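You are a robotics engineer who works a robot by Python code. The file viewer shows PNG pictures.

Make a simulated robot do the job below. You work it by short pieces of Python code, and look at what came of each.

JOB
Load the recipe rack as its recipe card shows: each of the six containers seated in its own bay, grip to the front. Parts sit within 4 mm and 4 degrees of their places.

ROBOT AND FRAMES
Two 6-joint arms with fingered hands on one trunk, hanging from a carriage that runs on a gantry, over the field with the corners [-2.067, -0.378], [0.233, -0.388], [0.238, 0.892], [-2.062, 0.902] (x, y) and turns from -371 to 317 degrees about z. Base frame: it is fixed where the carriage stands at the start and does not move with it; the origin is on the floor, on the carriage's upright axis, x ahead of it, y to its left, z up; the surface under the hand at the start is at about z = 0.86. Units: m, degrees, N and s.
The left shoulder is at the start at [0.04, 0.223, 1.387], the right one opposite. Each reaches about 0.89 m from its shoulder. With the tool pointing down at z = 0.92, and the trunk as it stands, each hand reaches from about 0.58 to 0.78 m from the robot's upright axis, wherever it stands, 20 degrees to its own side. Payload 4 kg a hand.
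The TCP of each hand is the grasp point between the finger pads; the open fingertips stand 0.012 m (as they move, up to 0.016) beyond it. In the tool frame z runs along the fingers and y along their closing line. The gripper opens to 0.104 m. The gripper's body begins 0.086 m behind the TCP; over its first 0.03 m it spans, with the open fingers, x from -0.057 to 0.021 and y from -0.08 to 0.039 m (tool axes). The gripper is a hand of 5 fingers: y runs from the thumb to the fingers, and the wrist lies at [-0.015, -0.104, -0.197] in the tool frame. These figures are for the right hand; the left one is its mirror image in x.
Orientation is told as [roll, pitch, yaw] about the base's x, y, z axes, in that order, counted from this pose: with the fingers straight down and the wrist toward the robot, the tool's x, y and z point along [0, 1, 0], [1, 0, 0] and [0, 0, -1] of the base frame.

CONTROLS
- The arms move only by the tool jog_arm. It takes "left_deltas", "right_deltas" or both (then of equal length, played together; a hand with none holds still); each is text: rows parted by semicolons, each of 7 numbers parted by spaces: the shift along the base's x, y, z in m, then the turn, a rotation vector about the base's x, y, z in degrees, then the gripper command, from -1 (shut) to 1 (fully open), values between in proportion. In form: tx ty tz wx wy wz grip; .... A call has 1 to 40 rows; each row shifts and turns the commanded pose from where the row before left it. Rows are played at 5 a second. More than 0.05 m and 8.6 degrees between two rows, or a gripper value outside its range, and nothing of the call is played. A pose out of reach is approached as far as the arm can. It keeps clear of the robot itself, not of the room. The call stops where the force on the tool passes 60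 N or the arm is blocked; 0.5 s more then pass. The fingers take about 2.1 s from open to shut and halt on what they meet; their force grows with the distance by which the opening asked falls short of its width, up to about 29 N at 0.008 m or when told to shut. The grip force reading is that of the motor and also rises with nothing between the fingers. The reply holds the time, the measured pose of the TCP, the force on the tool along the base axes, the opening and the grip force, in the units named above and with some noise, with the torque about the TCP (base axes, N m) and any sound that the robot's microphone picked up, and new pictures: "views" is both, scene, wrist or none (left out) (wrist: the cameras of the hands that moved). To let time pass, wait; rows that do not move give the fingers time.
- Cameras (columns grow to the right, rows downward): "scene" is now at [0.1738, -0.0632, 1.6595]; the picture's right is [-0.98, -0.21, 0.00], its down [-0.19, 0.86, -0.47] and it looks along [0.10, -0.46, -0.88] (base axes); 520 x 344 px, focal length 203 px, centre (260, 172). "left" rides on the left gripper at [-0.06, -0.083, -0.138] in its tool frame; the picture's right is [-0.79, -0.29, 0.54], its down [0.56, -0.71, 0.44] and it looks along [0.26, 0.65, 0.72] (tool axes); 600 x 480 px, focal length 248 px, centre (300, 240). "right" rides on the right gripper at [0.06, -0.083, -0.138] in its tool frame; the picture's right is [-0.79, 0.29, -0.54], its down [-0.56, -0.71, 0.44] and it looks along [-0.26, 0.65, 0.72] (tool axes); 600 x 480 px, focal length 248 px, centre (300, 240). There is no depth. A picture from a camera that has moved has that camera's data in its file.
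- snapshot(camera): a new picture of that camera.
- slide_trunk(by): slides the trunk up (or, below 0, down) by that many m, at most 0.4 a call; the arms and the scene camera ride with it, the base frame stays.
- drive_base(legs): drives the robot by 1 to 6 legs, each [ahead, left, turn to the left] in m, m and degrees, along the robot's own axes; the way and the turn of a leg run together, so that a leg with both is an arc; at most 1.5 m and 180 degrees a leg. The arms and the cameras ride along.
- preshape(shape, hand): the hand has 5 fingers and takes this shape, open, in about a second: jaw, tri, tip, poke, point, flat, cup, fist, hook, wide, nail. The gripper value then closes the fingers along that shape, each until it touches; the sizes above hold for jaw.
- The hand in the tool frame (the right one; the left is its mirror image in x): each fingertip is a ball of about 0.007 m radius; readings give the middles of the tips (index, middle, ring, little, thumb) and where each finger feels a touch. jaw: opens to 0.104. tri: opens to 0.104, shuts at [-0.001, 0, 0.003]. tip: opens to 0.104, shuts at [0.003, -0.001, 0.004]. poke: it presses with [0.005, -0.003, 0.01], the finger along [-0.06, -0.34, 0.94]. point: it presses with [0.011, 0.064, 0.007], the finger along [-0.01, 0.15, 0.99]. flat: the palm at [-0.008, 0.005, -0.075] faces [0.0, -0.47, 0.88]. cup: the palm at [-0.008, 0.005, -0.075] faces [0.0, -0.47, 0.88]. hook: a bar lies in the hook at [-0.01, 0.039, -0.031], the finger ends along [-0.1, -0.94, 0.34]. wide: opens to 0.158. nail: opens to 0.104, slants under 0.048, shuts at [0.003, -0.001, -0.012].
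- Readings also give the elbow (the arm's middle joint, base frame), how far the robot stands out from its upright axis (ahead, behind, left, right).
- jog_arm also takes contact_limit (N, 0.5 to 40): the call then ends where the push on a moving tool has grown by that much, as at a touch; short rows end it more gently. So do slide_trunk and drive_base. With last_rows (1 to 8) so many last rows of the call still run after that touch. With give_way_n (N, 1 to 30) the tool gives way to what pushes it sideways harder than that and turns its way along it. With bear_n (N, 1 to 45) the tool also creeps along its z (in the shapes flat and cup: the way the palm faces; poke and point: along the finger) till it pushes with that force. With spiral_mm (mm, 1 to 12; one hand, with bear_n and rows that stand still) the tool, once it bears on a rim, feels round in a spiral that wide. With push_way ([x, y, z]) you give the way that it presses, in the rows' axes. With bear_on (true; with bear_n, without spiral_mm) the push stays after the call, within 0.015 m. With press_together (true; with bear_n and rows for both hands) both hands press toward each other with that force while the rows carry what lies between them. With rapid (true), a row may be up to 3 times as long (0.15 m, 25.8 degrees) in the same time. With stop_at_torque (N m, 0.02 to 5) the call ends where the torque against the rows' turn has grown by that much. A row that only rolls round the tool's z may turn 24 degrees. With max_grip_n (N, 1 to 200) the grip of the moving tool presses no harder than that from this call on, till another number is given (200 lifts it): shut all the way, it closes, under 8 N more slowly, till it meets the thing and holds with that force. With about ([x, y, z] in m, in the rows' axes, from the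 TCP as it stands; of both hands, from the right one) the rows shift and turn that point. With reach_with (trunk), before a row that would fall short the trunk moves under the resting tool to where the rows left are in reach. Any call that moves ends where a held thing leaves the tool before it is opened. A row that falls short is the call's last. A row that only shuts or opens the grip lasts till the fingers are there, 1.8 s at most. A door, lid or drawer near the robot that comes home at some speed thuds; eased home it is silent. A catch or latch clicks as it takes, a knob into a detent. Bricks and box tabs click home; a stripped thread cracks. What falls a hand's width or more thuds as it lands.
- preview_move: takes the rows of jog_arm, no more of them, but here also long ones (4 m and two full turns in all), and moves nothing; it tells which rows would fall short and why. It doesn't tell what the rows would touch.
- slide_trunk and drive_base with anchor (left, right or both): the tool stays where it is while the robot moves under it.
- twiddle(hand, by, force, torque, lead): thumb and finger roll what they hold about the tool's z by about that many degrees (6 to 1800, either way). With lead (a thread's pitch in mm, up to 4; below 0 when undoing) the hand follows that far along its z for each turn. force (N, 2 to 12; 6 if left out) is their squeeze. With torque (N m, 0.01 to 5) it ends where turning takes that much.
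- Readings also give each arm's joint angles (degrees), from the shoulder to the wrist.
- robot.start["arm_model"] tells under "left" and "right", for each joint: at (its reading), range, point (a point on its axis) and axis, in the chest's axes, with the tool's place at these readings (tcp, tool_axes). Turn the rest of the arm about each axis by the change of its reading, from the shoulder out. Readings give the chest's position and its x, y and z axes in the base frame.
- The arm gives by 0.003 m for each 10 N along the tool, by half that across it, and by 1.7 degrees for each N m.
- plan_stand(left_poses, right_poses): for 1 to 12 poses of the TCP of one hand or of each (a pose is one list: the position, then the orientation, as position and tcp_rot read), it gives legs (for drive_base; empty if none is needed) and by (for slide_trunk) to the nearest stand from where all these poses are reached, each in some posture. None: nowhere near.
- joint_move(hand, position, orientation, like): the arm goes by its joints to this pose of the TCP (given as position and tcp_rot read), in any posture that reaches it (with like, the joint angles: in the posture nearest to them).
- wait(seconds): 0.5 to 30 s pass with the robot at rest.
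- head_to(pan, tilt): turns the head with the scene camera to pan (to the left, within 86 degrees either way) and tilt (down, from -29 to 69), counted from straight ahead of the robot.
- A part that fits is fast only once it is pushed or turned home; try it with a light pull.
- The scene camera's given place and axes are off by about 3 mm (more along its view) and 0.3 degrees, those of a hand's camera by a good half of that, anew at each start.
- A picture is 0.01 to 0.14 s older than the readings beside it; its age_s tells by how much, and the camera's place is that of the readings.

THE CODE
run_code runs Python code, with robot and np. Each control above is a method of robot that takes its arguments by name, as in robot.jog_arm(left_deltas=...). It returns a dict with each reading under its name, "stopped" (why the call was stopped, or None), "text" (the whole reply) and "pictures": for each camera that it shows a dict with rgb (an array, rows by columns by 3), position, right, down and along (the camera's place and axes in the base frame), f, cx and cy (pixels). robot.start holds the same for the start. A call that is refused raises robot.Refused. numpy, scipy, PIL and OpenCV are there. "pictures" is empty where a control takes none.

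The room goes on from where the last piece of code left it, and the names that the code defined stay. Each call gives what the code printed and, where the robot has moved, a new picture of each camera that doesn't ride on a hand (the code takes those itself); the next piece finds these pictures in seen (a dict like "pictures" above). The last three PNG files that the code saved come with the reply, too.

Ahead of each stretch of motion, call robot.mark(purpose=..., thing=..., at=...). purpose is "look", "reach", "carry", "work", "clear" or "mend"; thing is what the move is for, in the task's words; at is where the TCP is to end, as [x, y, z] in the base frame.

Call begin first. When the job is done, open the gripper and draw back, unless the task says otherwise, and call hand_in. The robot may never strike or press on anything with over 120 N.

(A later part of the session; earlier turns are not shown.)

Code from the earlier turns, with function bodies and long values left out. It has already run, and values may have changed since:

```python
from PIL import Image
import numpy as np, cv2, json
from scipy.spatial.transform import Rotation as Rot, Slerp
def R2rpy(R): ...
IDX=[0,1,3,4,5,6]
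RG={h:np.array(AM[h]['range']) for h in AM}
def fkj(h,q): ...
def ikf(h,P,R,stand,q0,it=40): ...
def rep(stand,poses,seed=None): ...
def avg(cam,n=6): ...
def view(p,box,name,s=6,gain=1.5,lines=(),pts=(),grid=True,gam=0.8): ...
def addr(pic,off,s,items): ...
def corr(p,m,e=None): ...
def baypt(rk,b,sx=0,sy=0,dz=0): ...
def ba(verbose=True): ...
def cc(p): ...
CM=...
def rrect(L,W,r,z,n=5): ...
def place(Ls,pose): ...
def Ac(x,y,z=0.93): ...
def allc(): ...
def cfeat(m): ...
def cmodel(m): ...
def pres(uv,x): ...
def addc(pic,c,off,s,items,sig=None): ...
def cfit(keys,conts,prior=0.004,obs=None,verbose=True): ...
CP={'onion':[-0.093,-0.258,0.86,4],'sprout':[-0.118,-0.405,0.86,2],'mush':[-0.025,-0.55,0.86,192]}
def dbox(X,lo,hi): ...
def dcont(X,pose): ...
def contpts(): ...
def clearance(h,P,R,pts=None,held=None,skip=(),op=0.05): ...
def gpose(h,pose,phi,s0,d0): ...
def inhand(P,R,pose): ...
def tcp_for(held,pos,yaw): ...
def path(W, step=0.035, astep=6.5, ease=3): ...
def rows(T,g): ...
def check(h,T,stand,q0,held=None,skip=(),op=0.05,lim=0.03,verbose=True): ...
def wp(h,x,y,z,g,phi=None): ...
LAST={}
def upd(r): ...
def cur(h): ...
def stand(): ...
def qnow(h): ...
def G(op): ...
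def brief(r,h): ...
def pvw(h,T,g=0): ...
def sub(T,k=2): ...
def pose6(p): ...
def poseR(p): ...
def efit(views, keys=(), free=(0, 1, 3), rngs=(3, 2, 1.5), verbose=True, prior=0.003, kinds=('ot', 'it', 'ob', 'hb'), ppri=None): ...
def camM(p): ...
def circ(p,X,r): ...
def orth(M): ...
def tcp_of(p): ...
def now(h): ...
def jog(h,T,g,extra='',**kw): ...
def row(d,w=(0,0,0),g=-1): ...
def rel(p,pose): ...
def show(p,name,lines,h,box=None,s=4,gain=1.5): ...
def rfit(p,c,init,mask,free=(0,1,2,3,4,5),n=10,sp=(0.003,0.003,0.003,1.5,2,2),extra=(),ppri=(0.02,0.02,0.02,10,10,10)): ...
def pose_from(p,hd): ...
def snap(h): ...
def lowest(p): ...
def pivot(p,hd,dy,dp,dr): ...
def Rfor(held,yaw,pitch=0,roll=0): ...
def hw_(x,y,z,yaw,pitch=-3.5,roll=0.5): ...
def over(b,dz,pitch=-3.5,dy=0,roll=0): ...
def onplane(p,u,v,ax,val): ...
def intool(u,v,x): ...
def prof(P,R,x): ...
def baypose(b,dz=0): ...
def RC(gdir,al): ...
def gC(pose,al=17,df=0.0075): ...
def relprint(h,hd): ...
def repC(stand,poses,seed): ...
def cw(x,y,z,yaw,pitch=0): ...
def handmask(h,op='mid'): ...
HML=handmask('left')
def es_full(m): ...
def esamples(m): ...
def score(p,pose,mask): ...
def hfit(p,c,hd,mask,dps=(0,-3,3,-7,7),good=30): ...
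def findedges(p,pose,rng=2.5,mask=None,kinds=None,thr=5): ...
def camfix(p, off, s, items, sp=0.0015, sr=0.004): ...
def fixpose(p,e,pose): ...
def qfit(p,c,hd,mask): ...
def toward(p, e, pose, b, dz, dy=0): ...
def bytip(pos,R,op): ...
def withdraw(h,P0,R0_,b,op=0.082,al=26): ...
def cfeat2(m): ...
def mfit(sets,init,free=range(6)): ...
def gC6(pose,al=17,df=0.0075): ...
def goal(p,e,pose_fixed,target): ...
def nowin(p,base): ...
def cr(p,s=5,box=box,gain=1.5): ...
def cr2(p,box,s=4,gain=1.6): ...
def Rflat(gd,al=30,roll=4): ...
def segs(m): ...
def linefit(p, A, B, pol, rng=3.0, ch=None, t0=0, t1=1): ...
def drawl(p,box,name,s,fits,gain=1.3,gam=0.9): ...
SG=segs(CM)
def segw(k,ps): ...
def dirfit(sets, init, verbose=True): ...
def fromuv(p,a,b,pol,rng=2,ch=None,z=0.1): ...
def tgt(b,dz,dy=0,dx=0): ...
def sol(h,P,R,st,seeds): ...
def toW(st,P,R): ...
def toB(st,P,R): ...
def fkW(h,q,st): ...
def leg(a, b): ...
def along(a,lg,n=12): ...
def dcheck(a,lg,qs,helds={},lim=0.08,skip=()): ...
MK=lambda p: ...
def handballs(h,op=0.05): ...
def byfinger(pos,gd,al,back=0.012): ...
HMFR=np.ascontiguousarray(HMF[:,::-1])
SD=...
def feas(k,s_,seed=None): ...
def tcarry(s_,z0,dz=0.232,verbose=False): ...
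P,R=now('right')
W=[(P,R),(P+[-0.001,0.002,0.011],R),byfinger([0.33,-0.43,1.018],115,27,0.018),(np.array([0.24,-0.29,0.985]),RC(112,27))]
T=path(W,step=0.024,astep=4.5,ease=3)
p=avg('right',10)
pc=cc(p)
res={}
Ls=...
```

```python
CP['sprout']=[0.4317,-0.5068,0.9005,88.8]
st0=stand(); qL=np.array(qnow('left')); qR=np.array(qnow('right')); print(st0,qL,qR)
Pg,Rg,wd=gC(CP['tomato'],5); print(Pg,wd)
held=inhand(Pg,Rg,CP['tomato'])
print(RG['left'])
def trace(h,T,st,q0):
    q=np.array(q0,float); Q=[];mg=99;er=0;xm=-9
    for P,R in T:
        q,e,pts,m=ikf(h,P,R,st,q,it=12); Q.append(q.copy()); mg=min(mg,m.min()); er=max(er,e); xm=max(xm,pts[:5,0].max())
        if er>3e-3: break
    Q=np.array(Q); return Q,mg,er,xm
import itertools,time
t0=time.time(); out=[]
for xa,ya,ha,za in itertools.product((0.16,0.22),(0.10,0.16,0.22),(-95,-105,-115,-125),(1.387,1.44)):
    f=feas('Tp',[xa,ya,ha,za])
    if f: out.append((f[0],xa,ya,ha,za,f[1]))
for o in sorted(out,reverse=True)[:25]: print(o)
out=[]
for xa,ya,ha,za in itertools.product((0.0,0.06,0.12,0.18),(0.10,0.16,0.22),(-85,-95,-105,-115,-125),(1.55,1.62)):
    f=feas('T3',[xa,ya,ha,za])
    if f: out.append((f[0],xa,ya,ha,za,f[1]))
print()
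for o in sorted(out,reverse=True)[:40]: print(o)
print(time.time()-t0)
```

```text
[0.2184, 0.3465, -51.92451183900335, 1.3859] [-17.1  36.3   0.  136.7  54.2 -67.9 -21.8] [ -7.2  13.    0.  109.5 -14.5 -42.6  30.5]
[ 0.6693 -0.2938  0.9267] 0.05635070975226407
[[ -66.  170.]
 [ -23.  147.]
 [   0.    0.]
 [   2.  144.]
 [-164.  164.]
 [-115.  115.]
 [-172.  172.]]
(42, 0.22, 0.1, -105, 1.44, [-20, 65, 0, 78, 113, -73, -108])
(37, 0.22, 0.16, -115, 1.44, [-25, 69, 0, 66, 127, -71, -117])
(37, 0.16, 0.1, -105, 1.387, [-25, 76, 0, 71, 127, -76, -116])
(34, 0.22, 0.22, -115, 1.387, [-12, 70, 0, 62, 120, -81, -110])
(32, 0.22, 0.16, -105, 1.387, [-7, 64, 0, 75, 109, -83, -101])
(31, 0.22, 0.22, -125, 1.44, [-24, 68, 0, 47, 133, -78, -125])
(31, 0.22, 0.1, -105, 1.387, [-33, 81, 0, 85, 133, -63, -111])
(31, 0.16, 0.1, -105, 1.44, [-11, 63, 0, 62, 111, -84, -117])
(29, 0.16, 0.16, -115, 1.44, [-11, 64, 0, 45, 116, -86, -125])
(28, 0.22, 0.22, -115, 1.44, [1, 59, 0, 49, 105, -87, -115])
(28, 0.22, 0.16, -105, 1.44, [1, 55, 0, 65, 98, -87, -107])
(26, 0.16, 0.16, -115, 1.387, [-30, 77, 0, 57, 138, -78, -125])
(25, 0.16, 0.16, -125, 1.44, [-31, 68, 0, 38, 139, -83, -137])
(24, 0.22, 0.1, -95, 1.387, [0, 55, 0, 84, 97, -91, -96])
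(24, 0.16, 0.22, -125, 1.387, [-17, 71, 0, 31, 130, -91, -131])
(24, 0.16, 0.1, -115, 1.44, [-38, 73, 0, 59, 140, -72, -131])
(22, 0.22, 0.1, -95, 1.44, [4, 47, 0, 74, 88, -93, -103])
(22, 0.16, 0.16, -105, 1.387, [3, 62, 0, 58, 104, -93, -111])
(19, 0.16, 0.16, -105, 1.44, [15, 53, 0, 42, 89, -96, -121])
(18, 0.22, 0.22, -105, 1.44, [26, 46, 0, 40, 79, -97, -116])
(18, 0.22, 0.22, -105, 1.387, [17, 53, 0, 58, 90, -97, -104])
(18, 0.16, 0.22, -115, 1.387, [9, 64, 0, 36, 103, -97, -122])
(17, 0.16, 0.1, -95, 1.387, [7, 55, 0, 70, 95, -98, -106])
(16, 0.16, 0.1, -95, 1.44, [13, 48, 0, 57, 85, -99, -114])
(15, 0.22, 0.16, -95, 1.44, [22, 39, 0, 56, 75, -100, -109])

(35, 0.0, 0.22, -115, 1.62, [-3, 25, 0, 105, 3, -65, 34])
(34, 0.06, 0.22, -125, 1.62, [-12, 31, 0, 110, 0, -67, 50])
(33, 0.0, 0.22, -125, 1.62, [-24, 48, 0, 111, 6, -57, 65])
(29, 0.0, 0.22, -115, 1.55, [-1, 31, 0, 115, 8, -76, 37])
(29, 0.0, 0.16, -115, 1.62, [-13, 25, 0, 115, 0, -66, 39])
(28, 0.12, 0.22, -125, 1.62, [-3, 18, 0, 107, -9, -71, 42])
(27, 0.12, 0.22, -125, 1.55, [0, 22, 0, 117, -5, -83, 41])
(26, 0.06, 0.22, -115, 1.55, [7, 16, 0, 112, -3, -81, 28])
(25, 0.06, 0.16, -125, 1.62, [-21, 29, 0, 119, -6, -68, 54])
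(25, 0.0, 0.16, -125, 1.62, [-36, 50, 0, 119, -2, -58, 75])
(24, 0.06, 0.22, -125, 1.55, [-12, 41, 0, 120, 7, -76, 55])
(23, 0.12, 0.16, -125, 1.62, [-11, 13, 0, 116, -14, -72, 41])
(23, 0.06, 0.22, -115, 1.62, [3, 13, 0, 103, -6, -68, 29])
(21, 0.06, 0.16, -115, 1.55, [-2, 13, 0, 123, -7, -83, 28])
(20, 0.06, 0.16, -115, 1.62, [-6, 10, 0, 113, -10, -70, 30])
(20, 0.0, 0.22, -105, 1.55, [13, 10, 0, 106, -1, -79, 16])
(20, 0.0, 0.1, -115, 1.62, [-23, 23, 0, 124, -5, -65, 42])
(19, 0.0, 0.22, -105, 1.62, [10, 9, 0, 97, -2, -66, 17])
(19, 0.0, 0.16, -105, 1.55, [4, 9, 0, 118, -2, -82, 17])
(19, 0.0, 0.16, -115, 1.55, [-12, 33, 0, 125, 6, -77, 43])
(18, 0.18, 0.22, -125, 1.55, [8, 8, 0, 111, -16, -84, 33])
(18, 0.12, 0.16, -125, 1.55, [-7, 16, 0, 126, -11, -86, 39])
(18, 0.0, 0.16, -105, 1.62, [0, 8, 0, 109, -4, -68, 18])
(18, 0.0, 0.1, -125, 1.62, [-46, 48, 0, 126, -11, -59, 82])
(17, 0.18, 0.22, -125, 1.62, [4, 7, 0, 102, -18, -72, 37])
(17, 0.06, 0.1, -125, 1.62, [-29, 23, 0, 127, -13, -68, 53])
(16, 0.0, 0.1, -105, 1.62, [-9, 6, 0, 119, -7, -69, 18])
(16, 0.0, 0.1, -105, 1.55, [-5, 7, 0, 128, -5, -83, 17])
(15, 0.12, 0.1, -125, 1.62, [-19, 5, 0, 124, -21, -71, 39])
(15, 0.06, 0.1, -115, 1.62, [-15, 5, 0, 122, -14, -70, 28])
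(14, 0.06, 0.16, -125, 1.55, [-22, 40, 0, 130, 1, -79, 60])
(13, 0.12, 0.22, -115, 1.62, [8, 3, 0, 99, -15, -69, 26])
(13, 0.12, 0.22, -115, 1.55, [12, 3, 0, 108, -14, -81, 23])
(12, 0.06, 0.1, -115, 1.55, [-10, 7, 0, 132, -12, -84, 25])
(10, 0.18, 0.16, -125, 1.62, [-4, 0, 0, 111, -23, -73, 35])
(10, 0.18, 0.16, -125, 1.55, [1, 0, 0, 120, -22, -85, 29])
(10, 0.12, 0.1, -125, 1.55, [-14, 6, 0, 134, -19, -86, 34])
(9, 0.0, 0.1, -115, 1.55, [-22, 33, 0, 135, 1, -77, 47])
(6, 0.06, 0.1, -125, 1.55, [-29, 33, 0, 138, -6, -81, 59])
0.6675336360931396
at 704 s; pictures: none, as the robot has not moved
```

```python
def slerpR(Ra,Rb,t): return Rot.from_rotvec(Rot.from_matrix(Rb@Ra.T).as_rotvec()*t).as_matrix()@Ra
def carry_eval(A,B,Pg,Rg,seed,b,lift=0.02,bul=0.0,ret=False):
    qa,e,pts,m=ikf('left',Pg+[0,0,lift],Rg,A,seed)
    P0,R0=fkW('left',qa,B)
    P1,R1=over(b,0.03,0,0.075); P2,R2=over(b,0.015,0,0.0)
    mid=(P0+P1)/2; mid[1]=max(mid[1],P1[1]+0.03)+bul; mid[2]=P1[2]
    W=[(P0,R0),(mid,slerpR(R0,R1,0.58)),(P1,R1)]
    T=path(W,step=0.03,astep=5.5,ease=3)+[(P2,R2),over(b,0,0,0)]
    Q,mg,er,xm=trace('left',T,B,qa)
    if ret: return T,Q
    if er>1e-3: return None
    return mg,Q[:,1].min(),Q[:,3].max(),Q[:,5].max(),Q[:,5].min(),np.abs(np.diff(Q[:-2],axis=0)).max(),len(T)
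out=[]
for A in ([0.22,0.10,-105,1.42],[0.22,0.16,-115,1.42],[0.22,0.22,-115,1.387],[0.22,0.16,-105,1.387],[0.22,0.19,-115,1.387],[0.22,0.22,-120,1.42]):
  for B in ([0.0,0.22,-115,1.61],[0.06,0.22,-125,1.61],[0.06,0.22,-115,1.58],[0.03,0.19,-115,1.61],[0.12,0.22,-125,1.6],[0.06,0.22,-120,1.6]):
    for bul in (0,0.05):
        r=carry_eval(A,B,Pg,Rg,SD['Tp'],3,bul=bul)
        if r: out.append((np.round(r).tolist(),A,B,bul))
for o in sorted(out,key=lambda o:-o[0][0])[:40]: print(o)
```

```text
at 704 s; pictures: none, as the robot has not moved
```

```python
T,Q=carry_eval([0.22,0.16,-115,1.42],[0.0,0.22,-115,1.61],Pg,Rg,SD['Tp'],3,ret=True)
print(np.array([np.r_[t[0],R2rpy(t[1])] for t in T]).round(3)); print(Q.round())
# joint interpolation for comparison
B=[0.0,0.22,-115,1.61]; qb,_,_,_=ikf('left',*over(3,0.03,0,0.075),B,SD['T3'])
for t in np.linspace(0,1,9):
    q=Q[0]*(1-t)+qb*t; P,R=fkW('left',q,B); print(q.round(),P.round(3),R2rpy(R).round())
```

```text
[[   0.449   -0.234    1.137    0.002   -4.998  174.801]
 [   0.447   -0.235    1.138    0.002   -4.998  176.121]
 [   0.442   -0.236    1.142    0.002   -4.998  178.762]
 [   0.435   -0.239    1.147    0.002   -4.998 -177.278]
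 [   0.425   -0.243    1.153    0.002   -4.998 -171.997]
 [   0.414   -0.247    1.159    0.002   -4.998 -166.717]
 [   0.403   -0.251    1.165    0.002   -4.999 -161.436]
 [   0.391   -0.256    1.17     0.002   -4.999 -156.156]
 [   0.379   -0.26     1.175    0.002   -4.999 -150.875]
 [   0.366   -0.265    1.179    0.002   -4.999 -145.594]
 [   0.352   -0.271    1.182    0.002   -4.999 -140.314]
 [   0.338   -0.276    1.184    0.002   -4.999 -135.033]
 [   0.323   -0.282    1.185    0.001   -5.    -129.753]
 [   0.308   -0.287    1.185    0.001   -5.    -124.472]
 [   0.292   -0.293    1.185    0.001   -5.    -119.192]
 [   0.276   -0.299    1.185    0.001   -5.    -113.911]
 [   0.259   -0.306    1.185    0.001   -5.    -108.63 ]
 [   0.242   -0.312    1.185    0.      -5.    -103.35 ]
 [   0.225   -0.319    1.185    0.      -5.     -98.069]
 [   0.212   -0.324    1.185    0.      -5.     -94.109]
 [   0.203   -0.327    1.185    0.      -5.     -91.469]
 [   0.199   -0.329    1.185    0.      -5.     -90.148]
 [   0.199   -0.404    1.17     0.      -5.     -90.148]
 [   0.199   -0.404    1.155    0.      -5.     -90.148]]
[[ -39.   82.    0.   71.  145.  -65. -122.]
 [ -41.   83.    0.   71.  148.  -63. -122.]
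 [ -46.   86.    0.   72.  155.  -60. -124.]
 [ -55.   93.    0.   72.  171.  -55. -130.]
 [ -58.   95.    0.   73.  178.  -52. -130.]]
[ -39.   82.    0.   71.  145.  -65. -122.] [ 0.449 -0.234  1.137] [  0.  -5. 175.]
[ -36.   75.    0.   77.  127.  -65. -101.] [ 0.439 -0.188  1.102] [-12.   1. 178.]
[-33.  68.   0.  83. 109. -66. -81.] [ 0.423 -0.164  1.074] [ -20.    9. -178.]
[-30.  61.   0.  90.  91. -66. -61.] [ 0.399 -0.161  1.054] [ -22.   18. -172.]
[-27.  54.   0.  96.  73. -67. -40.] [ 0.365 -0.177  1.045] [ -17.   25. -161.]
[-24.  47.   0. 102.  54. -68. -20.] [ 0.324 -0.208  1.05 ] [  -8.   28. -145.]
[-21.  41.   0. 108.  36. -68.   0.] [ 0.278 -0.247  1.073] [   1.   22. -126.]
[-18.  34.   0. 115.  18. -69.  20.] [ 0.234 -0.29   1.118] [   5.   10. -108.]
[-15.  27.   0. 121.   0. -69.  41.] [ 0.199 -0.329  1.185] [  0.  -5. -90.]
at 704 s; pictures: none, as the robot has not moved
```

```python
WOFF={'left':np.array([0.015,-0.104,-0.197]),'right':np.array([-0.015,-0.104,-0.197])}
def qscore(Q,h='left'):
    m=np.minimum(Q-RG[h][:,0],RG[h][:,1]-Q)[:,IDX].min()
    return min(m,85-Q[:,1].max(),Q[:,1].min()+12,-Q[:,5].max()-15,Q[:,3].min()-15)
def carryW(P0,R0,P1,R1,ex=1.0,by=0.0,bz=0.0,n=5):
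    # position runs straight (with a bulge), the turn follows t**ex
    W=[]
    for t in np.linspace(0,1,n):
        W.append((P0+(P1-P0)*t+np.array([0,by,bz])*4*t*(1-t),slerpR(R0,R1,t**ex)))
    return W
def carry_eval(A,B,Pg,Rg,seed,b,lift=0.02,ex=1,by=0,bz=0,ret=False):
    qa,e,pts,m=ikf('left',Pg+[0,0,lift],Rg,A,seed)
    P0,R0=fkW('left',qa,B)
    P1,R1=over(b,0.03,0,0.075); P2,R2=over(b,0.015,0,0.0)
    T=path(carryW(P0,R0,P1,R1,ex,by,bz),step=0.03,astep=5.5,ease=3)+[(P2,R2),over(b,0,0,0)]
    Q,mg,er,xm=trace('left',T,B,qa)
    if ret: return T,Q
    if er>1e-3: return None
    return qscore(Q),Q[:,1].min(),Q[:,1].max(),Q[:,3].max(),Q[:,5].max(),Q[:,5].min(),np.abs(np.diff(Q[:-2],axis=0)).max(),len(T)
out=[]; t0=time.time()
for A in ([0.22,0.10,-105,1.44],[0.22,0.16,-105,1.44],[0.22,0.22,-115,1.42],[0.22,0.16,-105,1.387],[0.22,0.10,-95,1.387],[0.22,0.13,-100,1.42]):
  for B in ([0.0,0.22,-115,1.62],[0.06,0.22,-125,1.62],[0.06,0.22,-115,1.6],[0.0,0.19,-108,1.61],[0.12,0.22,-125,1.62]):
    for ex in (1,1.5,2):
        r=carry_eval(A,B,Pg,Rg,SD['Tp'],3,ex=ex)
        if r: out.append((np.round(r).tolist(),A,B,ex))
for o in sorted(out,key=lambda o:-o[0][0])[:40]: print(o)
print(time.time()-t0)
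```

```text
([21.0, 10.0, 63.0, 123.0, -44.0, -90.0, 9.0, 28.0], [0.22, 0.1, -95, 1.387], [0.06, 0.22, -115, 1.6], 2)
([21.0, 12.0, 61.0, 123.0, -46.0, -90.0, 9.0, 26.0], [0.22, 0.1, -95, 1.387], [0.0, 0.19, -108, 1.61], 2)
([21.0, 10.0, 64.0, 122.0, -41.0, -88.0, 10.0, 27.0], [0.22, 0.13, -100, 1.42], [0.06, 0.22, -115, 1.6], 2)
([21.0, 12.0, 62.0, 123.0, -43.0, -88.0, 10.0, 26.0], [0.22, 0.13, -100, 1.42], [0.0, 0.19, -108, 1.61], 2)
([20.0, 12.0, 65.0, 122.0, -39.0, -86.0, 12.0, 25.0], [0.22, 0.16, -105, 1.44], [0.0, 0.19, -108, 1.61], 2)
([20.0, 12.0, 65.0, 123.0, -42.0, -90.0, 10.0, 26.0], [0.22, 0.1, -95, 1.387], [0.0, 0.19, -108, 1.61], 1.5)
([19.0, 10.0, 66.0, 122.0, -37.0, -86.0, 12.0, 26.0], [0.22, 0.16, -105, 1.44], [0.06, 0.22, -115, 1.6], 2)
([19.0, 12.0, 66.0, 122.0, -38.0, -88.0, 11.0, 25.0], [0.22, 0.13, -100, 1.42], [0.0, 0.19, -108, 1.61], 1.5)
([18.0, 10.0, 67.0, 123.0, -40.0, -90.0, 11.0, 27.0], [0.22, 0.1, -95, 1.387], [0.06, 0.22, -115, 1.6], 1.5)
([18.0, 10.0, 67.0, 122.0, -36.0, -88.0, 12.0, 27.0], [0.22, 0.13, -100, 1.42], [0.06, 0.22, -115, 1.6], 1.5)
([17.0, 12.0, 68.0, 122.0, -33.0, -86.0, 14.0, 24.0], [0.22, 0.16, -105, 1.44], [0.0, 0.19, -108, 1.61], 1.5)
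([15.0, 10.0, 70.0, 122.0, -31.0, -86.0, 14.0, 26.0], [0.22, 0.16, -105, 1.44], [0.06, 0.22, -115, 1.6], 1.5)
([15.0, 24.0, 70.0, 120.0, -31.0, -90.0, 12.0, 27.0], [0.22, 0.1, -95, 1.387], [0.0, 0.22, -115, 1.62], 2)
([15.0, 11.0, 70.0, 123.0, -32.0, -90.0, 12.0, 29.0], [0.22, 0.1, -95, 1.387], [0.12, 0.22, -125, 1.62], 2)
([14.0, 12.0, 71.0, 123.0, -33.0, -90.0, 12.0, 26.0], [0.22, 0.1, -95, 1.387], [0.0, 0.19, -108, 1.61], 1)
([14.0, 24.0, 70.0, 120.0, -29.0, -88.0, 13.0, 27.0], [0.22, 0.13, -100, 1.42], [0.0, 0.22, -115, 1.62], 2)
([14.0, 12.0, 71.0, 122.0, -30.0, -88.0, 14.0, 25.0], [0.22, 0.13, -100, 1.42], [0.0, 0.19, -108, 1.61], 1)
([14.0, 11.0, 70.0, 123.0, -29.0, -88.0, 13.0, 28.0], [0.22, 0.13, -100, 1.42], [0.12, 0.22, -125, 1.62], 2)
([12.0, 12.0, 73.0, 123.0, -34.0, -81.0, 13.0, 25.0], [0.22, 0.16, -105, 1.387], [0.0, 0.19, -108, 1.61], 2)
([12.0, 24.0, 73.0, 120.0, -27.0, -90.0, 14.0, 27.0], [0.22, 0.1, -95, 1.387], [0.0, 0.22, -115, 1.62], 1.5)
([12.0, 10.0, 73.0, 123.0, -31.0, -90.0, 13.0, 27.0], [0.22, 0.1, -95, 1.387], [0.06, 0.22, -115, 1.6], 1)
([12.0, 10.0, 73.0, 122.0, -28.0, -88.0, 14.0, 27.0], [0.22, 0.13, -100, 1.42], [0.06, 0.22, -115, 1.6], 1)
([11.0, 12.0, 74.0, 123.0, -30.0, -72.0, 14.0, 25.0], [0.22, 0.1, -105, 1.44], [0.0, 0.19, -108, 1.61], 2)
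([11.0, 24.0, 72.0, 120.0, -26.0, -86.0, 15.0, 26.0], [0.22, 0.16, -105, 1.44], [0.0, 0.22, -115, 1.62], 2)
([11.0, 11.0, 74.0, 123.0, -27.0, -90.0, 14.0, 29.0], [0.22, 0.1, -95, 1.387], [0.12, 0.22, -125, 1.62], 1.5)
([11.0, 24.0, 72.0, 120.0, -26.0, -88.0, 14.0, 27.0], [0.22, 0.13, -100, 1.42], [0.0, 0.22, -115, 1.62], 1.5)
([10.0, 12.0, 73.0, 122.0, -25.0, -86.0, 18.0, 24.0], [0.22, 0.16, -105, 1.44], [0.0, 0.19, -108, 1.61], 1)
([10.0, 11.0, 72.0, 122.0, -25.0, -86.0, 15.0, 28.0], [0.22, 0.16, -105, 1.44], [0.12, 0.22, -125, 1.62], 2)
([10.0, 10.0, 75.0, 123.0, -31.0, -81.0, 14.0, 26.0], [0.22, 0.16, -105, 1.387], [0.06, 0.22, -115, 1.6], 2)
([10.0, 11.0, 73.0, 123.0, -25.0, -88.0, 16.0, 28.0], [0.22, 0.13, -100, 1.42], [0.12, 0.22, -125, 1.62], 1.5)
([9.0, 10.0, 76.0, 123.0, -26.0, -76.0, 15.0, 27.0], [0.22, 0.1, -105, 1.44], [0.06, 0.22, -115, 1.6], 2)
([7.0, 24.0, 74.0, 120.0, -22.0, -86.0, 17.0, 26.0], [0.22, 0.16, -105, 1.44], [0.0, 0.22, -115, 1.62], 1.5)
([7.0, 10.0, 75.0, 122.0, -22.0, -86.0, 19.0, 26.0], [0.22, 0.16, -105, 1.44], [0.06, 0.22, -115, 1.6], 1)
([5.0, 11.0, 75.0, 122.0, -20.0, -86.0, 19.0, 27.0], [0.22, 0.16, -105, 1.44], [0.12, 0.22, -125, 1.62], 1.5)
([5.0, 12.0, 80.0, 123.0, -24.0, -81.0, 17.0, 24.0], [0.22, 0.16, -105, 1.387], [0.0, 0.19, -108, 1.61], 1.5)
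([4.0, 12.0, 81.0, 123.0, -20.0, -72.0, 21.0, 24.0], [0.22, 0.1, -105, 1.44], [0.0, 0.19, -108, 1.61], 1.5)
([4.0, 24.0, 80.0, 120.0, -19.0, -90.0, 18.0, 27.0], [0.22, 0.1, -95, 1.387], [0.0, 0.22, -115, 1.62], 1)
([4.0, 24.0, 77.0, 120.0, -19.0, -88.0, 19.0, 27.0], [0.22, 0.13, -100, 1.42], [0.0, 0.22, -115, 1.62], 1)
([3.0, 11.0, 78.0, 122.0, -18.0, -88.0, 20.0, 28.0], [0.22, 0.13, -100, 1.42], [0.12, 0.22, -125, 1.62], 1)
([2.0, 11.0, 82.0, 123.0, -17.0, -90.0, 21.0, 29.0], [0.22, 0.1, -95, 1.387], [0.12, 0.22, -125, 1.62], 1)
5.6599602699279785
at 704 s; pictures: none, as the robot has not moved
```

```python
for A in ([0.195,0.09,-96,1.386],[0.20,0.08,-94,1.386],[0.19,0.07,-92,1.386],[0.2,0.10,-97,1.386]):
    print(A,feas('Tp',A),np.round(carry_eval(A,[0.0,0.19,-108,1.61],Pg,Rg,SD['Tp'],3,ex=2)))
A=[0.20,0.09,-95,1.386]; lg=leg(st0,A); print(lg)
P,R=now('right')
Wp=[(P,R),(np.array([0.17,-0.14,1.02]),RC(112,27))]
Tp_=path(Wp,step=0.035,astep=6.5,ease=2); Qp=check('right',Tp_,st0,qR,lim=0.06); print(Qp[-1].round())
dcheck(st0,lg,{'right':Qp[-1],'left':qL},lim=0.1)
for S in ([0.22,-0.05,-105,1.387],[0.22,0.04,-105,1.33],[0.0,0.19,-108,1.61],[0.22,0.04,-105,1.62]):
    P_,R_=fkW('right',Qp[-1],S); _,_,pts,_=ikf('right',P_,R_,S,Qp[-1]); cl=clearance('right',P_,R_,pts); print(S,P_.round(3),sorted([(round(float(v),3),k) for k,v in cl.items()])[:3])
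```

```text
[0.195, 0.09, -96, 1.386] (26, [-4, 60, 0, 81, 102, -89, -100]) [ 19.  12.  66. 123. -41. -87.  10.  26.]
[0.2, 0.08, -94, 1.386] (24, [-2, 58, 0, 83, 100, -91, -99]) [ 21.  12.  63. 123. -44. -89.   9.  27.]
[0.19, 0.07, -92, 1.386] (21, [1, 55, 0, 82, 97, -94, -99]) [ 21.  12.  62. 123. -45. -93.   9.  27.]
[0.2, 0.1, -97, 1.386] (27, [-3, 60, 0, 81, 103, -88, -100]) [ 19.  12.  66. 123. -41. -87.  10.  26.]
[0.24641407675530203, -0.09282138636888981, -43.07548816099665]
n 7 margin 8 err 0.0000 qmin [-36.  10.   0. 110. -24. -45.  31.] qmax [ -7.  13.   0. 136. -15. -42.  36.] maxstep 6.0 
    {('hand', 'upboard'): (0.045, 0)}
[-36.  10.   0. 136. -24. -42.  36.]
  drive right {}
  drive left {('hand', 'tomato'): (0.054, 10), ('hand', 'sprout'): (0.046, 11), ('hand', 'upboard'): (0.051, 11), ('hand', 'postL'): (0.093, 11), ('hand', 'onion'): (0.064, 11)}
  base path x max 0.234
[0.22, -0.05, -105, 1.387] [-0.198 -0.304  1.021] [(0.174, ('hand', 'parts')), (0.195, ('hand', 'greenbox')), (0.213, ('hand', 'table'))]
[0.22, 0.04, -105, 1.33] [-0.198 -0.214  0.964] [(0.117, ('hand', 'parts')), (0.156, ('hand', 'table')), (0.168, ('cam', 'table'))]
[0.0, 0.19, -108, 1.61] [-0.431 -0.041  1.244] [(0.405, ('hand', 'parts')), (0.443, ('hand', 'table')), (0.46, ('cam', 'parts'))]
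[0.22, 0.04, -105, 1.62] [-0.198 -0.214  1.254] [(0.382, ('hand', 'upboard')), (0.392, ('cam', 'upboard')), (0.399, ('hand', 'postR'))]
at 708 s; pictures: none, as the robot has not moved
```

```python
A=[0.194,0.085,-95,1.386]
P,R=now('right')
Tp_=path([(P,R),(np.array([0.175,-0.16,1.02]),RC(112,27))],step=0.035,astep=6.5,ease=2)
robot.mark(purpose='clear',thing='bean sprouts container',at=[0.175,-0.16,1.02])
r=jog('right',Tp_,1.0)
st=stand(); lg=leg(st,A); print(st,lg); dcheck(st,lg,{'right':qnow('right'),'left':qnow('left')},lim=0.1)
PL,RL=fkW('left',qnow('left'),A)
robot.mark(purpose='reach',thing='dried tomato container',at=[float(x) for x in PL.round(3)])
r=upd(robot.drive_base(legs=[lg])); brief(r,'left'); print(stand())
pl=avg('left',5); Image.fromarray(cr2(pl,(0,0,600,480),2,1.3)).save('a.png')
ps=avg('scene',5); Image.fromarray(cr2(ps,(0,0,520,344),3,1.2)).save('b.png')
```

```text
stopped None | t 714.8 {'position': [0.1735, -0.1602, 1.0172], 'tcp_rot': [0.2, -27.2, -68.1], 'contact_force': [0.7, 0.2, 0.8], 'wrist_torque': [-0.03, -0.01, 0.0], 'opening': 0.096, 'grip_force': 0.1, 'shape': 'flat', 'fingertips': [[0.0149, 0.0962, -0.0236], [-0.0098, 0.1065, -0.0186], [-0.0344, 0.0973, -0.0241], [-0.0606, 0.0755, -0.0374], [0.0407, 0.0572, -0.0463]], 'joint angles': [-33.3, 13.9, 0.0, 133.2, -23.3, -42.7, 39.2], "joints allow a turn about the tool's z of": [50.0, -40.0]}
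["right joints allow a turn about the tool's z of: [50.0, -40.0]"]
  at [ 0.1733 -0.16    1.0171] [  0.0525 -27.0771 -67.9716] off [-0.0017  0.     -0.0029] [-0.0539 -0.0722  0.0522]
[0.2184, 0.3465, -51.92451183900335, 1.3859] [0.2495732339081734, -0.10016822028999481, -43.07548816099665]
  drive right {}
  drive left {('hand', 'tomato'): (0.055, 10), ('hand', 'sprout'): (0.049, 11), ('hand', 'upboard'): (0.047, 11), ('hand', 'postL'): (0.094, 11), ('hand', 'onion'): (0.058, 11)}
  base path x max 0.233
stopped None | t 718.3 {'position': [0.3983, -0.2974, 1.0057], 'tcp_rot': [-0.1, -9.2, -144.6], 'contact_force': [0.2, -0.2, -0.5], 'wrist_torque': [-0.02, 0.0, 0.01], 'opening': 0.0807, 'grip_force': 0.1, 'shape': 'jaw', 'fingertips': [[-0.0097, 0.0461, 0.0043], [0.0096, 0.047, 0.0035], [0.0301, 0.0473, 0.0005], [0.052, 0.0461, -0.0139], [0.0003, -0.0479, 0.0033]], 'joint angles': [-17.1, 36.3, 0.0, 136.7, 54.2, -67.9, -21.8]}
[0.1889, 0.0943, -95.39361673543438, 1.3861]
at 725 s; pictures: scene, a.png, b.png
```

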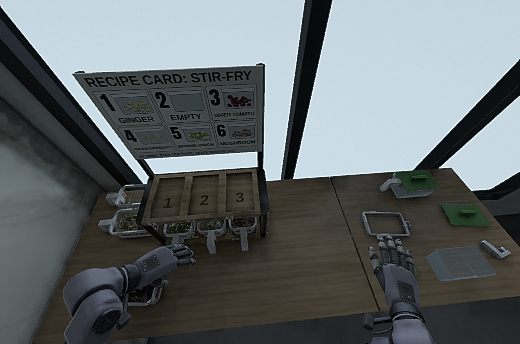

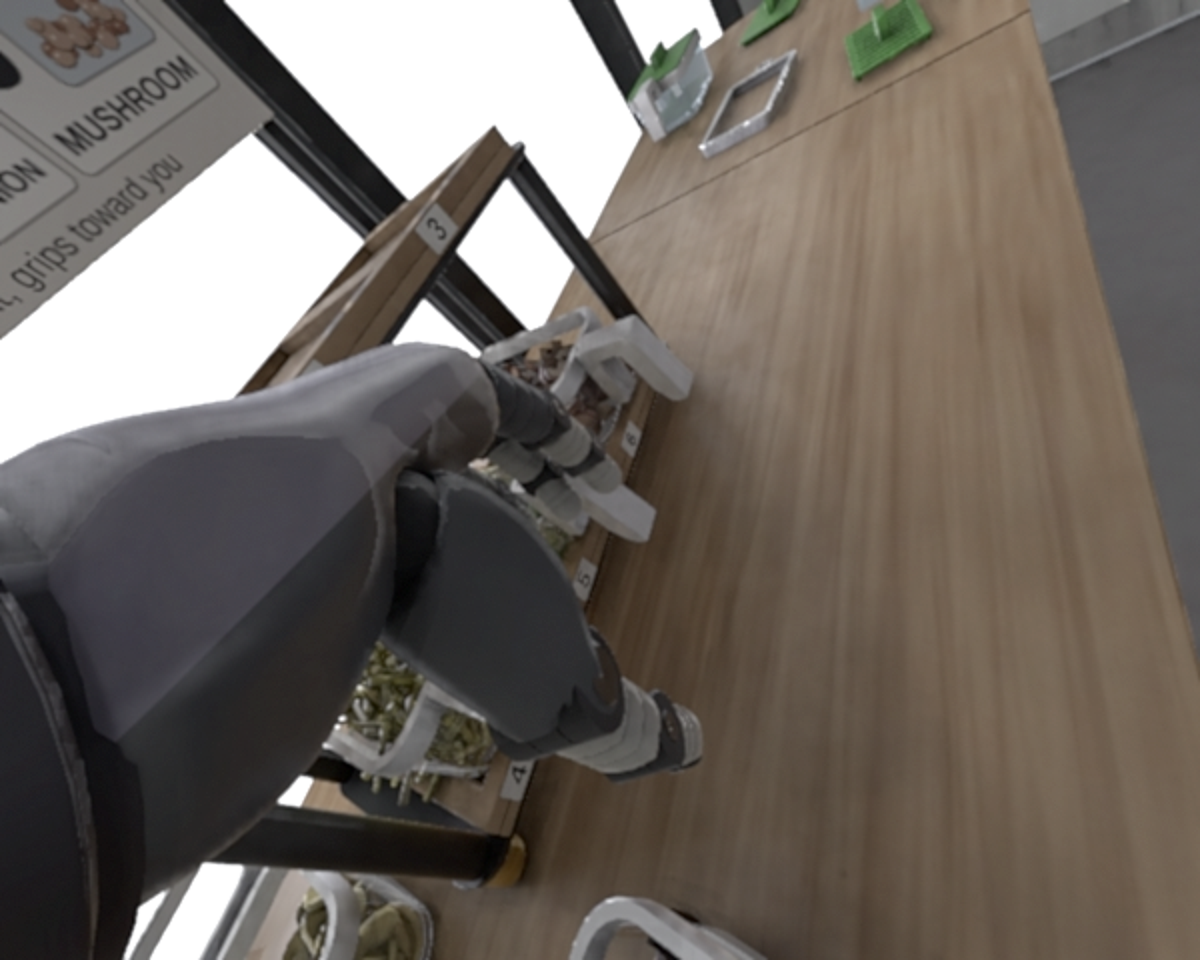

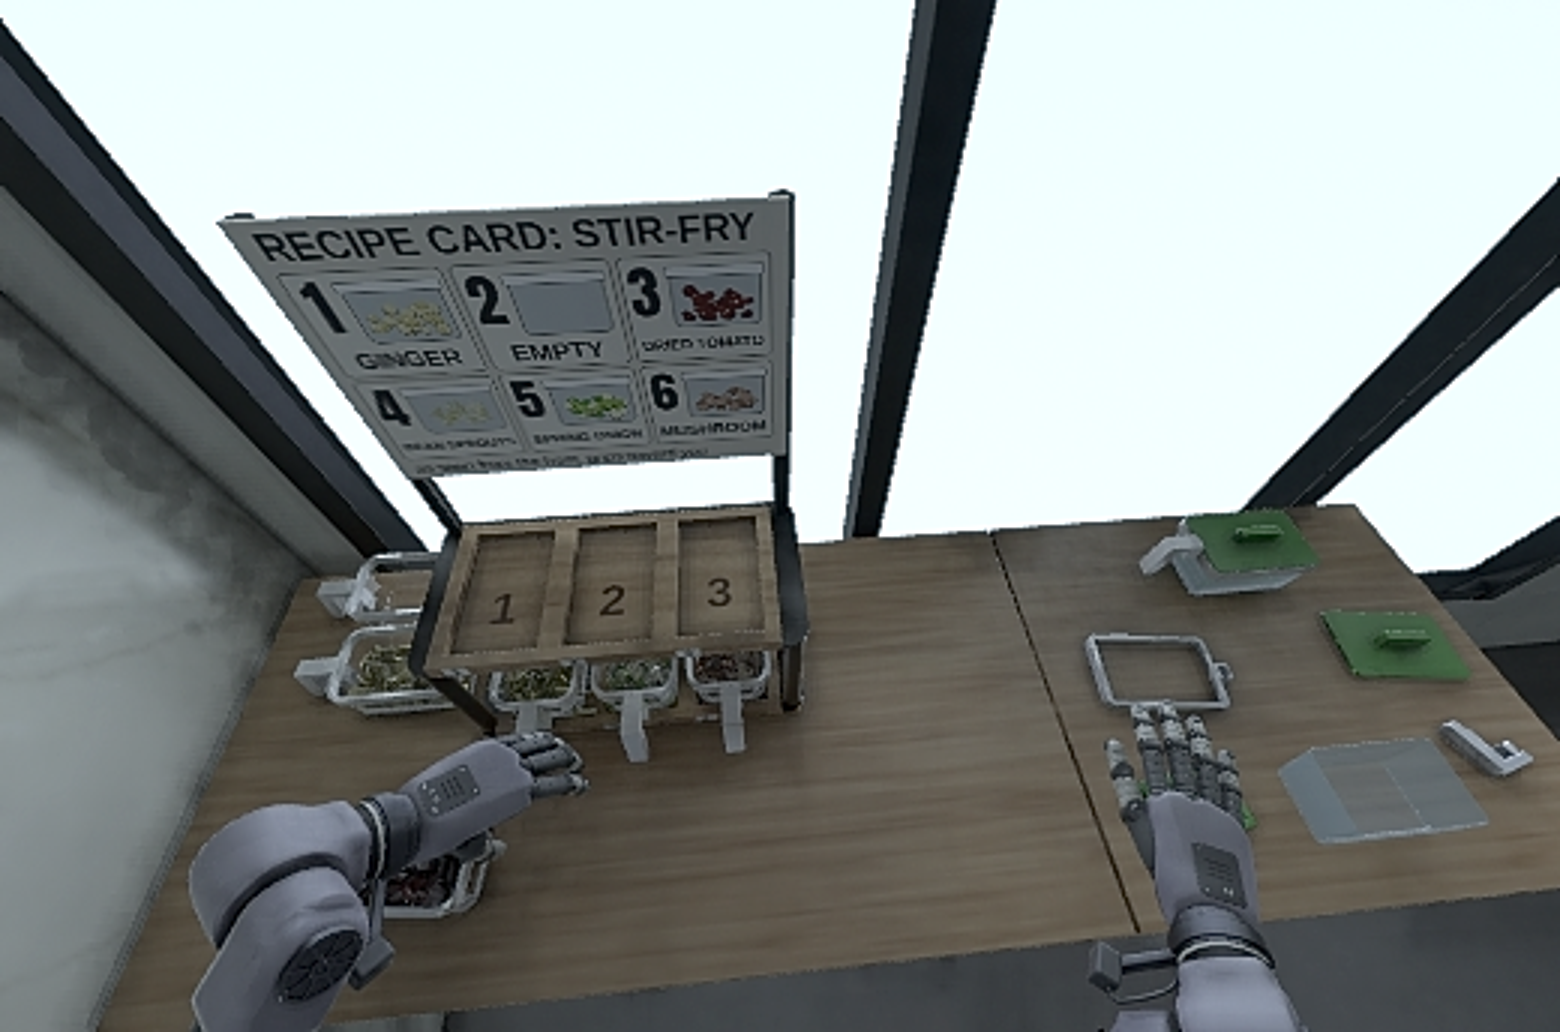

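```python
st=stand(); P,R=now('left'); qL=np.array(qnow('left'))
Pg,Rg,wd=gC(CP['tomato'],5)
Ph=Pg+[0,0,0.043]
for ex in (1,0.7):
  for bz in (0.0,0.015):
    W=carryW(P,R,Ph,Rg,ex,0,bz)
    T=path(W,step=0.035,astep=6.5,ease=3); print(ex,bz); Q=check('left',T,st,qL,op=0.08,lim=0.05)
print(Q.round())
pvw('left',T,G(0.08))
```

```text
1 0.0
n 11 margin 7 err 0.0001 qmin [-25.  36.   0.  85.  54. -89. -97.] qmax [ -4.  78.   0. 137. 116. -42. -22.] maxstep 16.0 
    {('hand', 'sprout'): (0.031, 4), ('hand', 'tomato'): (0.023, 11), ('wrist', 'wall'): (0.03, 11), ('fore', 'wall'): (0.032, 11)}
1 0.015
n 11 margin 7 err 0.0001 qmin [-29.  36.   0.  85.  54. -89. -97.] qmax [ -4.  88.   0. 137. 122. -35. -22.] maxstep 21.0 
    {('hand', 'sprout'): (0.041, 3), ('hand', 'tomato'): (0.023, 11), ('wrist', 'wall'): (0.03, 11), ('fore', 'wall'): (0.032, 11)}
0.7 0.0
n 12 margin 7 err 0.0001 qmin [-20.  36.   0.  85.  54. -89. -97.] qmax [ -4.  73.   0. 137. 113. -51. -22.] maxstep 13.0 
    {('hand', 'sprout'): (0.034, 4), ('hand', 'tomato'): (0.023, 12), ('wrist', 'wall'): (0.03, 12), ('fore', 'wall'): (0.032, 12)}
0.7 0.015
n 12 margin 7 err 0.0001 qmin [-22.  36.   0.  85.  54. -89. -97.] qmax [ -4.  79.   0. 137. 116. -47. -22.] maxstep 15.0 
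    {('hand', 'sprout'): (0.042, 4), ('hand', 'tomato'): (0.023, 12), ('wrist', 'wall'): (0.03, 12), ('fore', 'wall'): (0.032, 12)}
[[-17.  36.   0. 137.  54. -68. -22.]
 [-17.  39.   0. 136.  57. -66. -23.]
 [-18.  45.   0. 135.  63. -63. -25.]
 [-19.  55.   0. 133.  72. -57. -29.]
 [-21.  67.   0. 128.  86. -50. -40.]
 [-22.  76.   0. 123. 101. -47. -54.]
 [-22.  79.   0. 117. 111. -50. -67.]
 [-20.  79.   0. 110. 116. -57. -76.]
 [-16.  76.   0. 103. 116. -66. -83.]
 [-12.  72.   0.  96. 114. -75. -88.]
 [ -8.  69.   0.  91. 111. -82. -93.]
 [ -5.  67.   0.  87. 109. -87. -96.]
 [ -4.  66.   0.  85. 108. -89. -97.]]
  PV: every row is in reach
at 731 s; pictures: scene
```

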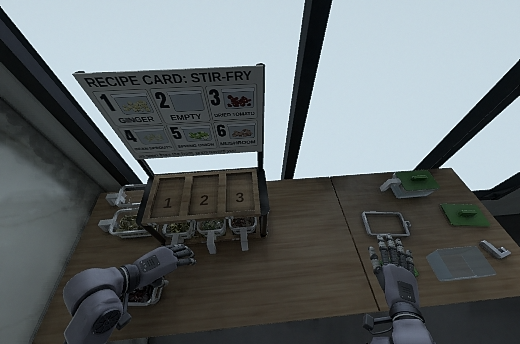

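```python
W=carryW(P,R,Ph,Rg,0.65,0,0.006)
T=path(W,step=0.028,astep=5.5,ease=3); Q=check('left',T,st,qL,op=0.08,lim=0.05)
robot.mark(purpose='reach',thing='dried tomato container',at=[float(x) for x in Pg.round(4)])
r=jog('left',T,G(0.08))
pl=avg('left',6); pc=cc(pl)
pose=rfit(pc,'tomato',CP['tomato'],HML,free=(0,1,3))
show(pl,'a.png',place(cmodel(CM),pose),'left',box=(250,130,600,420))
Image.fromarray(cr2(pl,(250,130,600,420),4,1.7)).save('b.png')
```

```text
n 14 margin 7 err 0.0001 qmin [-20.  36.   0.  85.  54. -89. -97.] qmax [ -4.  75.   0. 137. 113. -52. -22.] maxstep 11.0 
    {('hand', 'sprout'): (0.037, 5), ('hand', 'tomato'): (0.023, 14), ('wrist', 'wall'): (0.03, 14), ('fore', 'wall'): (0.032, 14)}
stopped None | t 735.0 {'position': [0.6732, -0.2927, 0.9712], 'tcp_rot': [0.0, -5.1, 174.7], 'contact_force': [0.0, 0.1, -0.2], 'wrist_torque': [-0.01, -0.01, 0.01], 'opening': 0.0807, 'grip_force': 0.0, 'shape': 'jaw', 'fingertips': [[-0.0097, 0.0461, 0.0043], [0.0096, 0.047, 0.0035], [0.0301, 0.0473, 0.0005], [0.052, 0.0461, -0.0139], [0.0003, -0.0479, 0.0033]], 'joint angles': [-4.2, 66.1, 0.0, 84.4, 108.5, -88.5, -97.9], "joints allow a turn about the tool's z of": [30.0, -30.0]}
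["left joints allow a turn about the tool's z of: [30.0, -30.0]"]
  at [ 0.672  -0.2927  0.9702] [  0.0184  -5.005  174.8636] off [0.0026 0.0011 0.0005] [-0.0178  0.0067  0.0652]
  fit tomato [ 0.5709 -0.2844  0.86   -4.8256  0.      0.    ] score 50
at 739 s; pictures: scene, a.png, b.png
```

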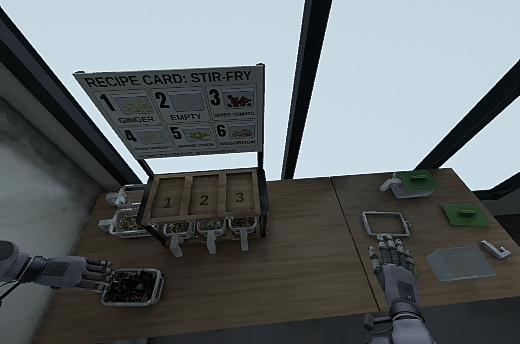

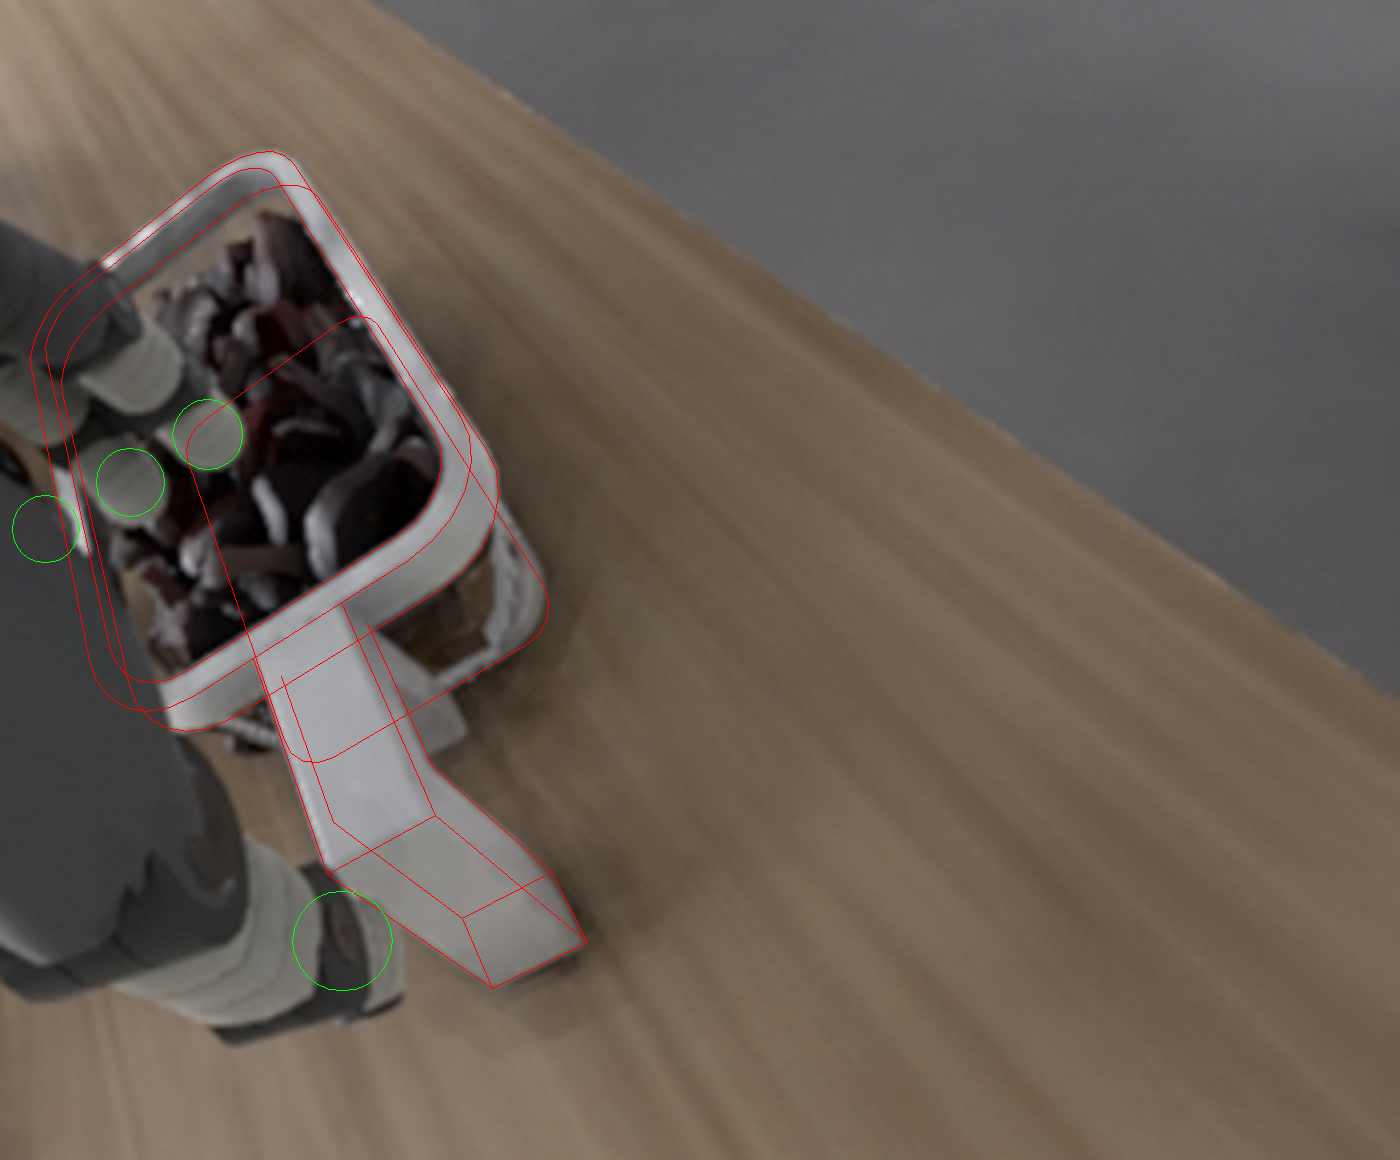

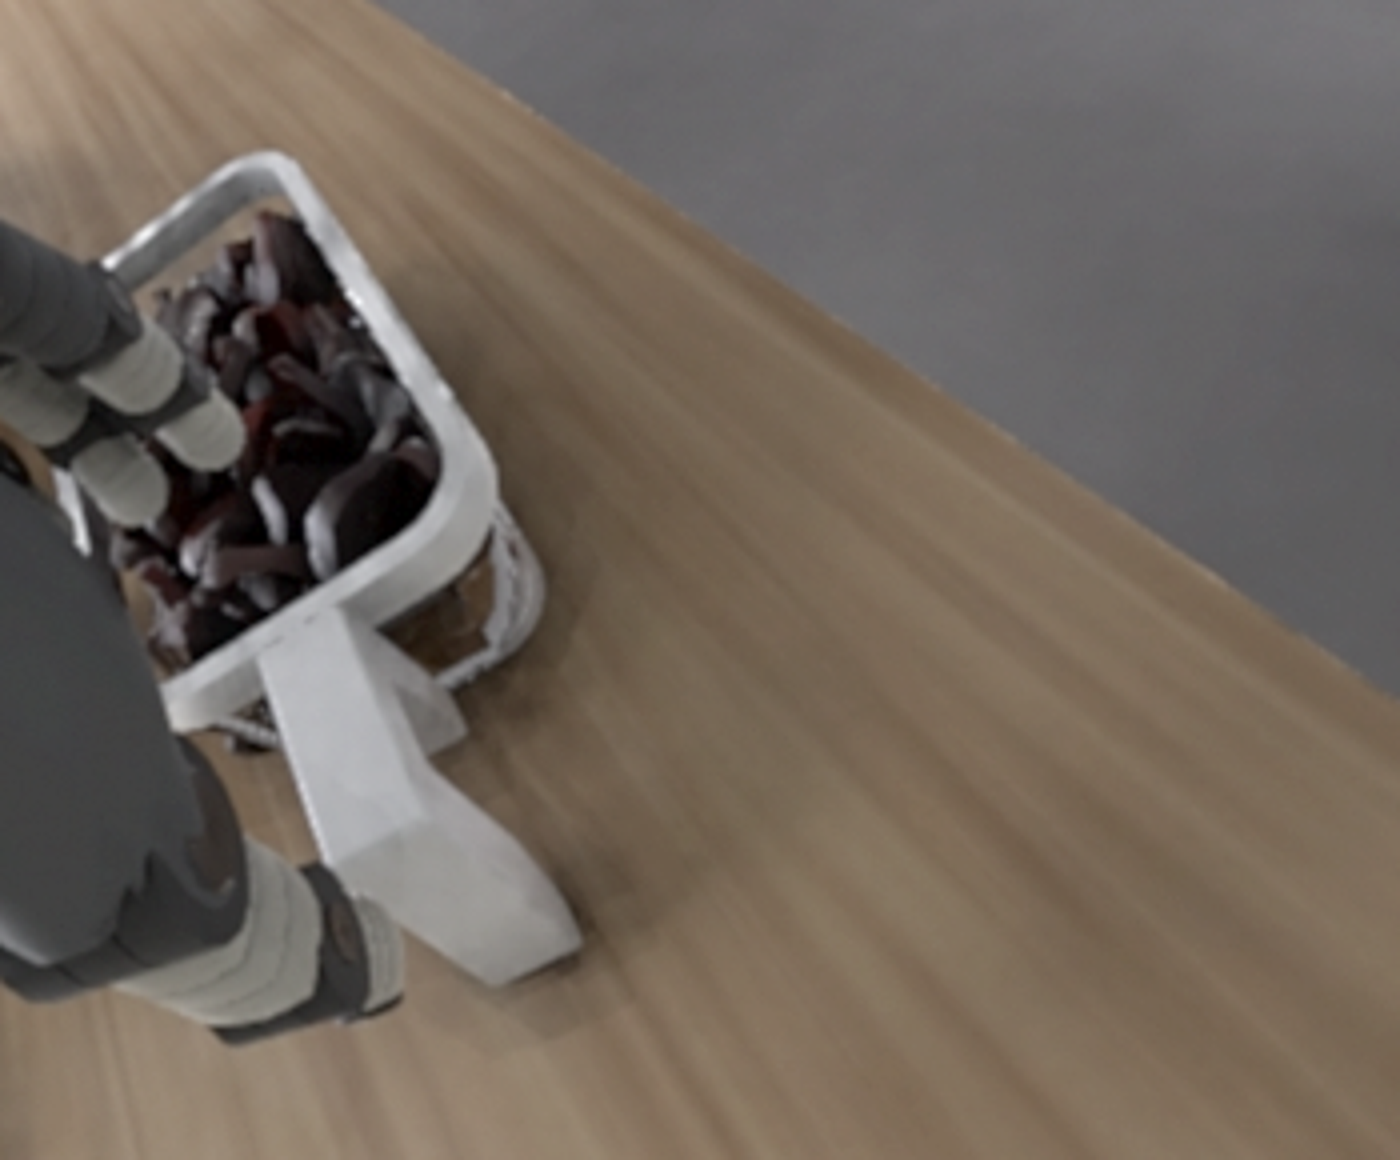

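```python
ps=avg('scene',8); psc=cc(ps)
CP['tomato']=[pose[0],pose[1],0.86,pose[3]]
Pg,Rg,wd=gC(CP['tomato'],5); print(Pg,wd)
tips=np.array(LAST['left_fingertips']); tg=tips.copy(); tg[:4,1]-=0.006; tg[4,1]+=0.006; tw=tg@Rg.T+Pg; print(tw)
view(psc,(85,255,175,315),'a.png',16,2.2,[])
view(pc,(250,200,400,350),'b.png',9,2.6,[(circ(pc,t,0.007),(0,255,0)) for t in tw])
```

```text
[ 0.6732 -0.2931  0.9267] 0.05635070975226407
[[ 0.6338 -0.28    0.9259]
 [ 0.6314 -0.2992  0.9268]
 [ 0.6296 -0.3196  0.9298]
 [ 0.6302 -0.3416  0.944 ]
 [ 0.7145 -0.2969  0.9197]]
at 747 s; pictures: a.png, b.png
```

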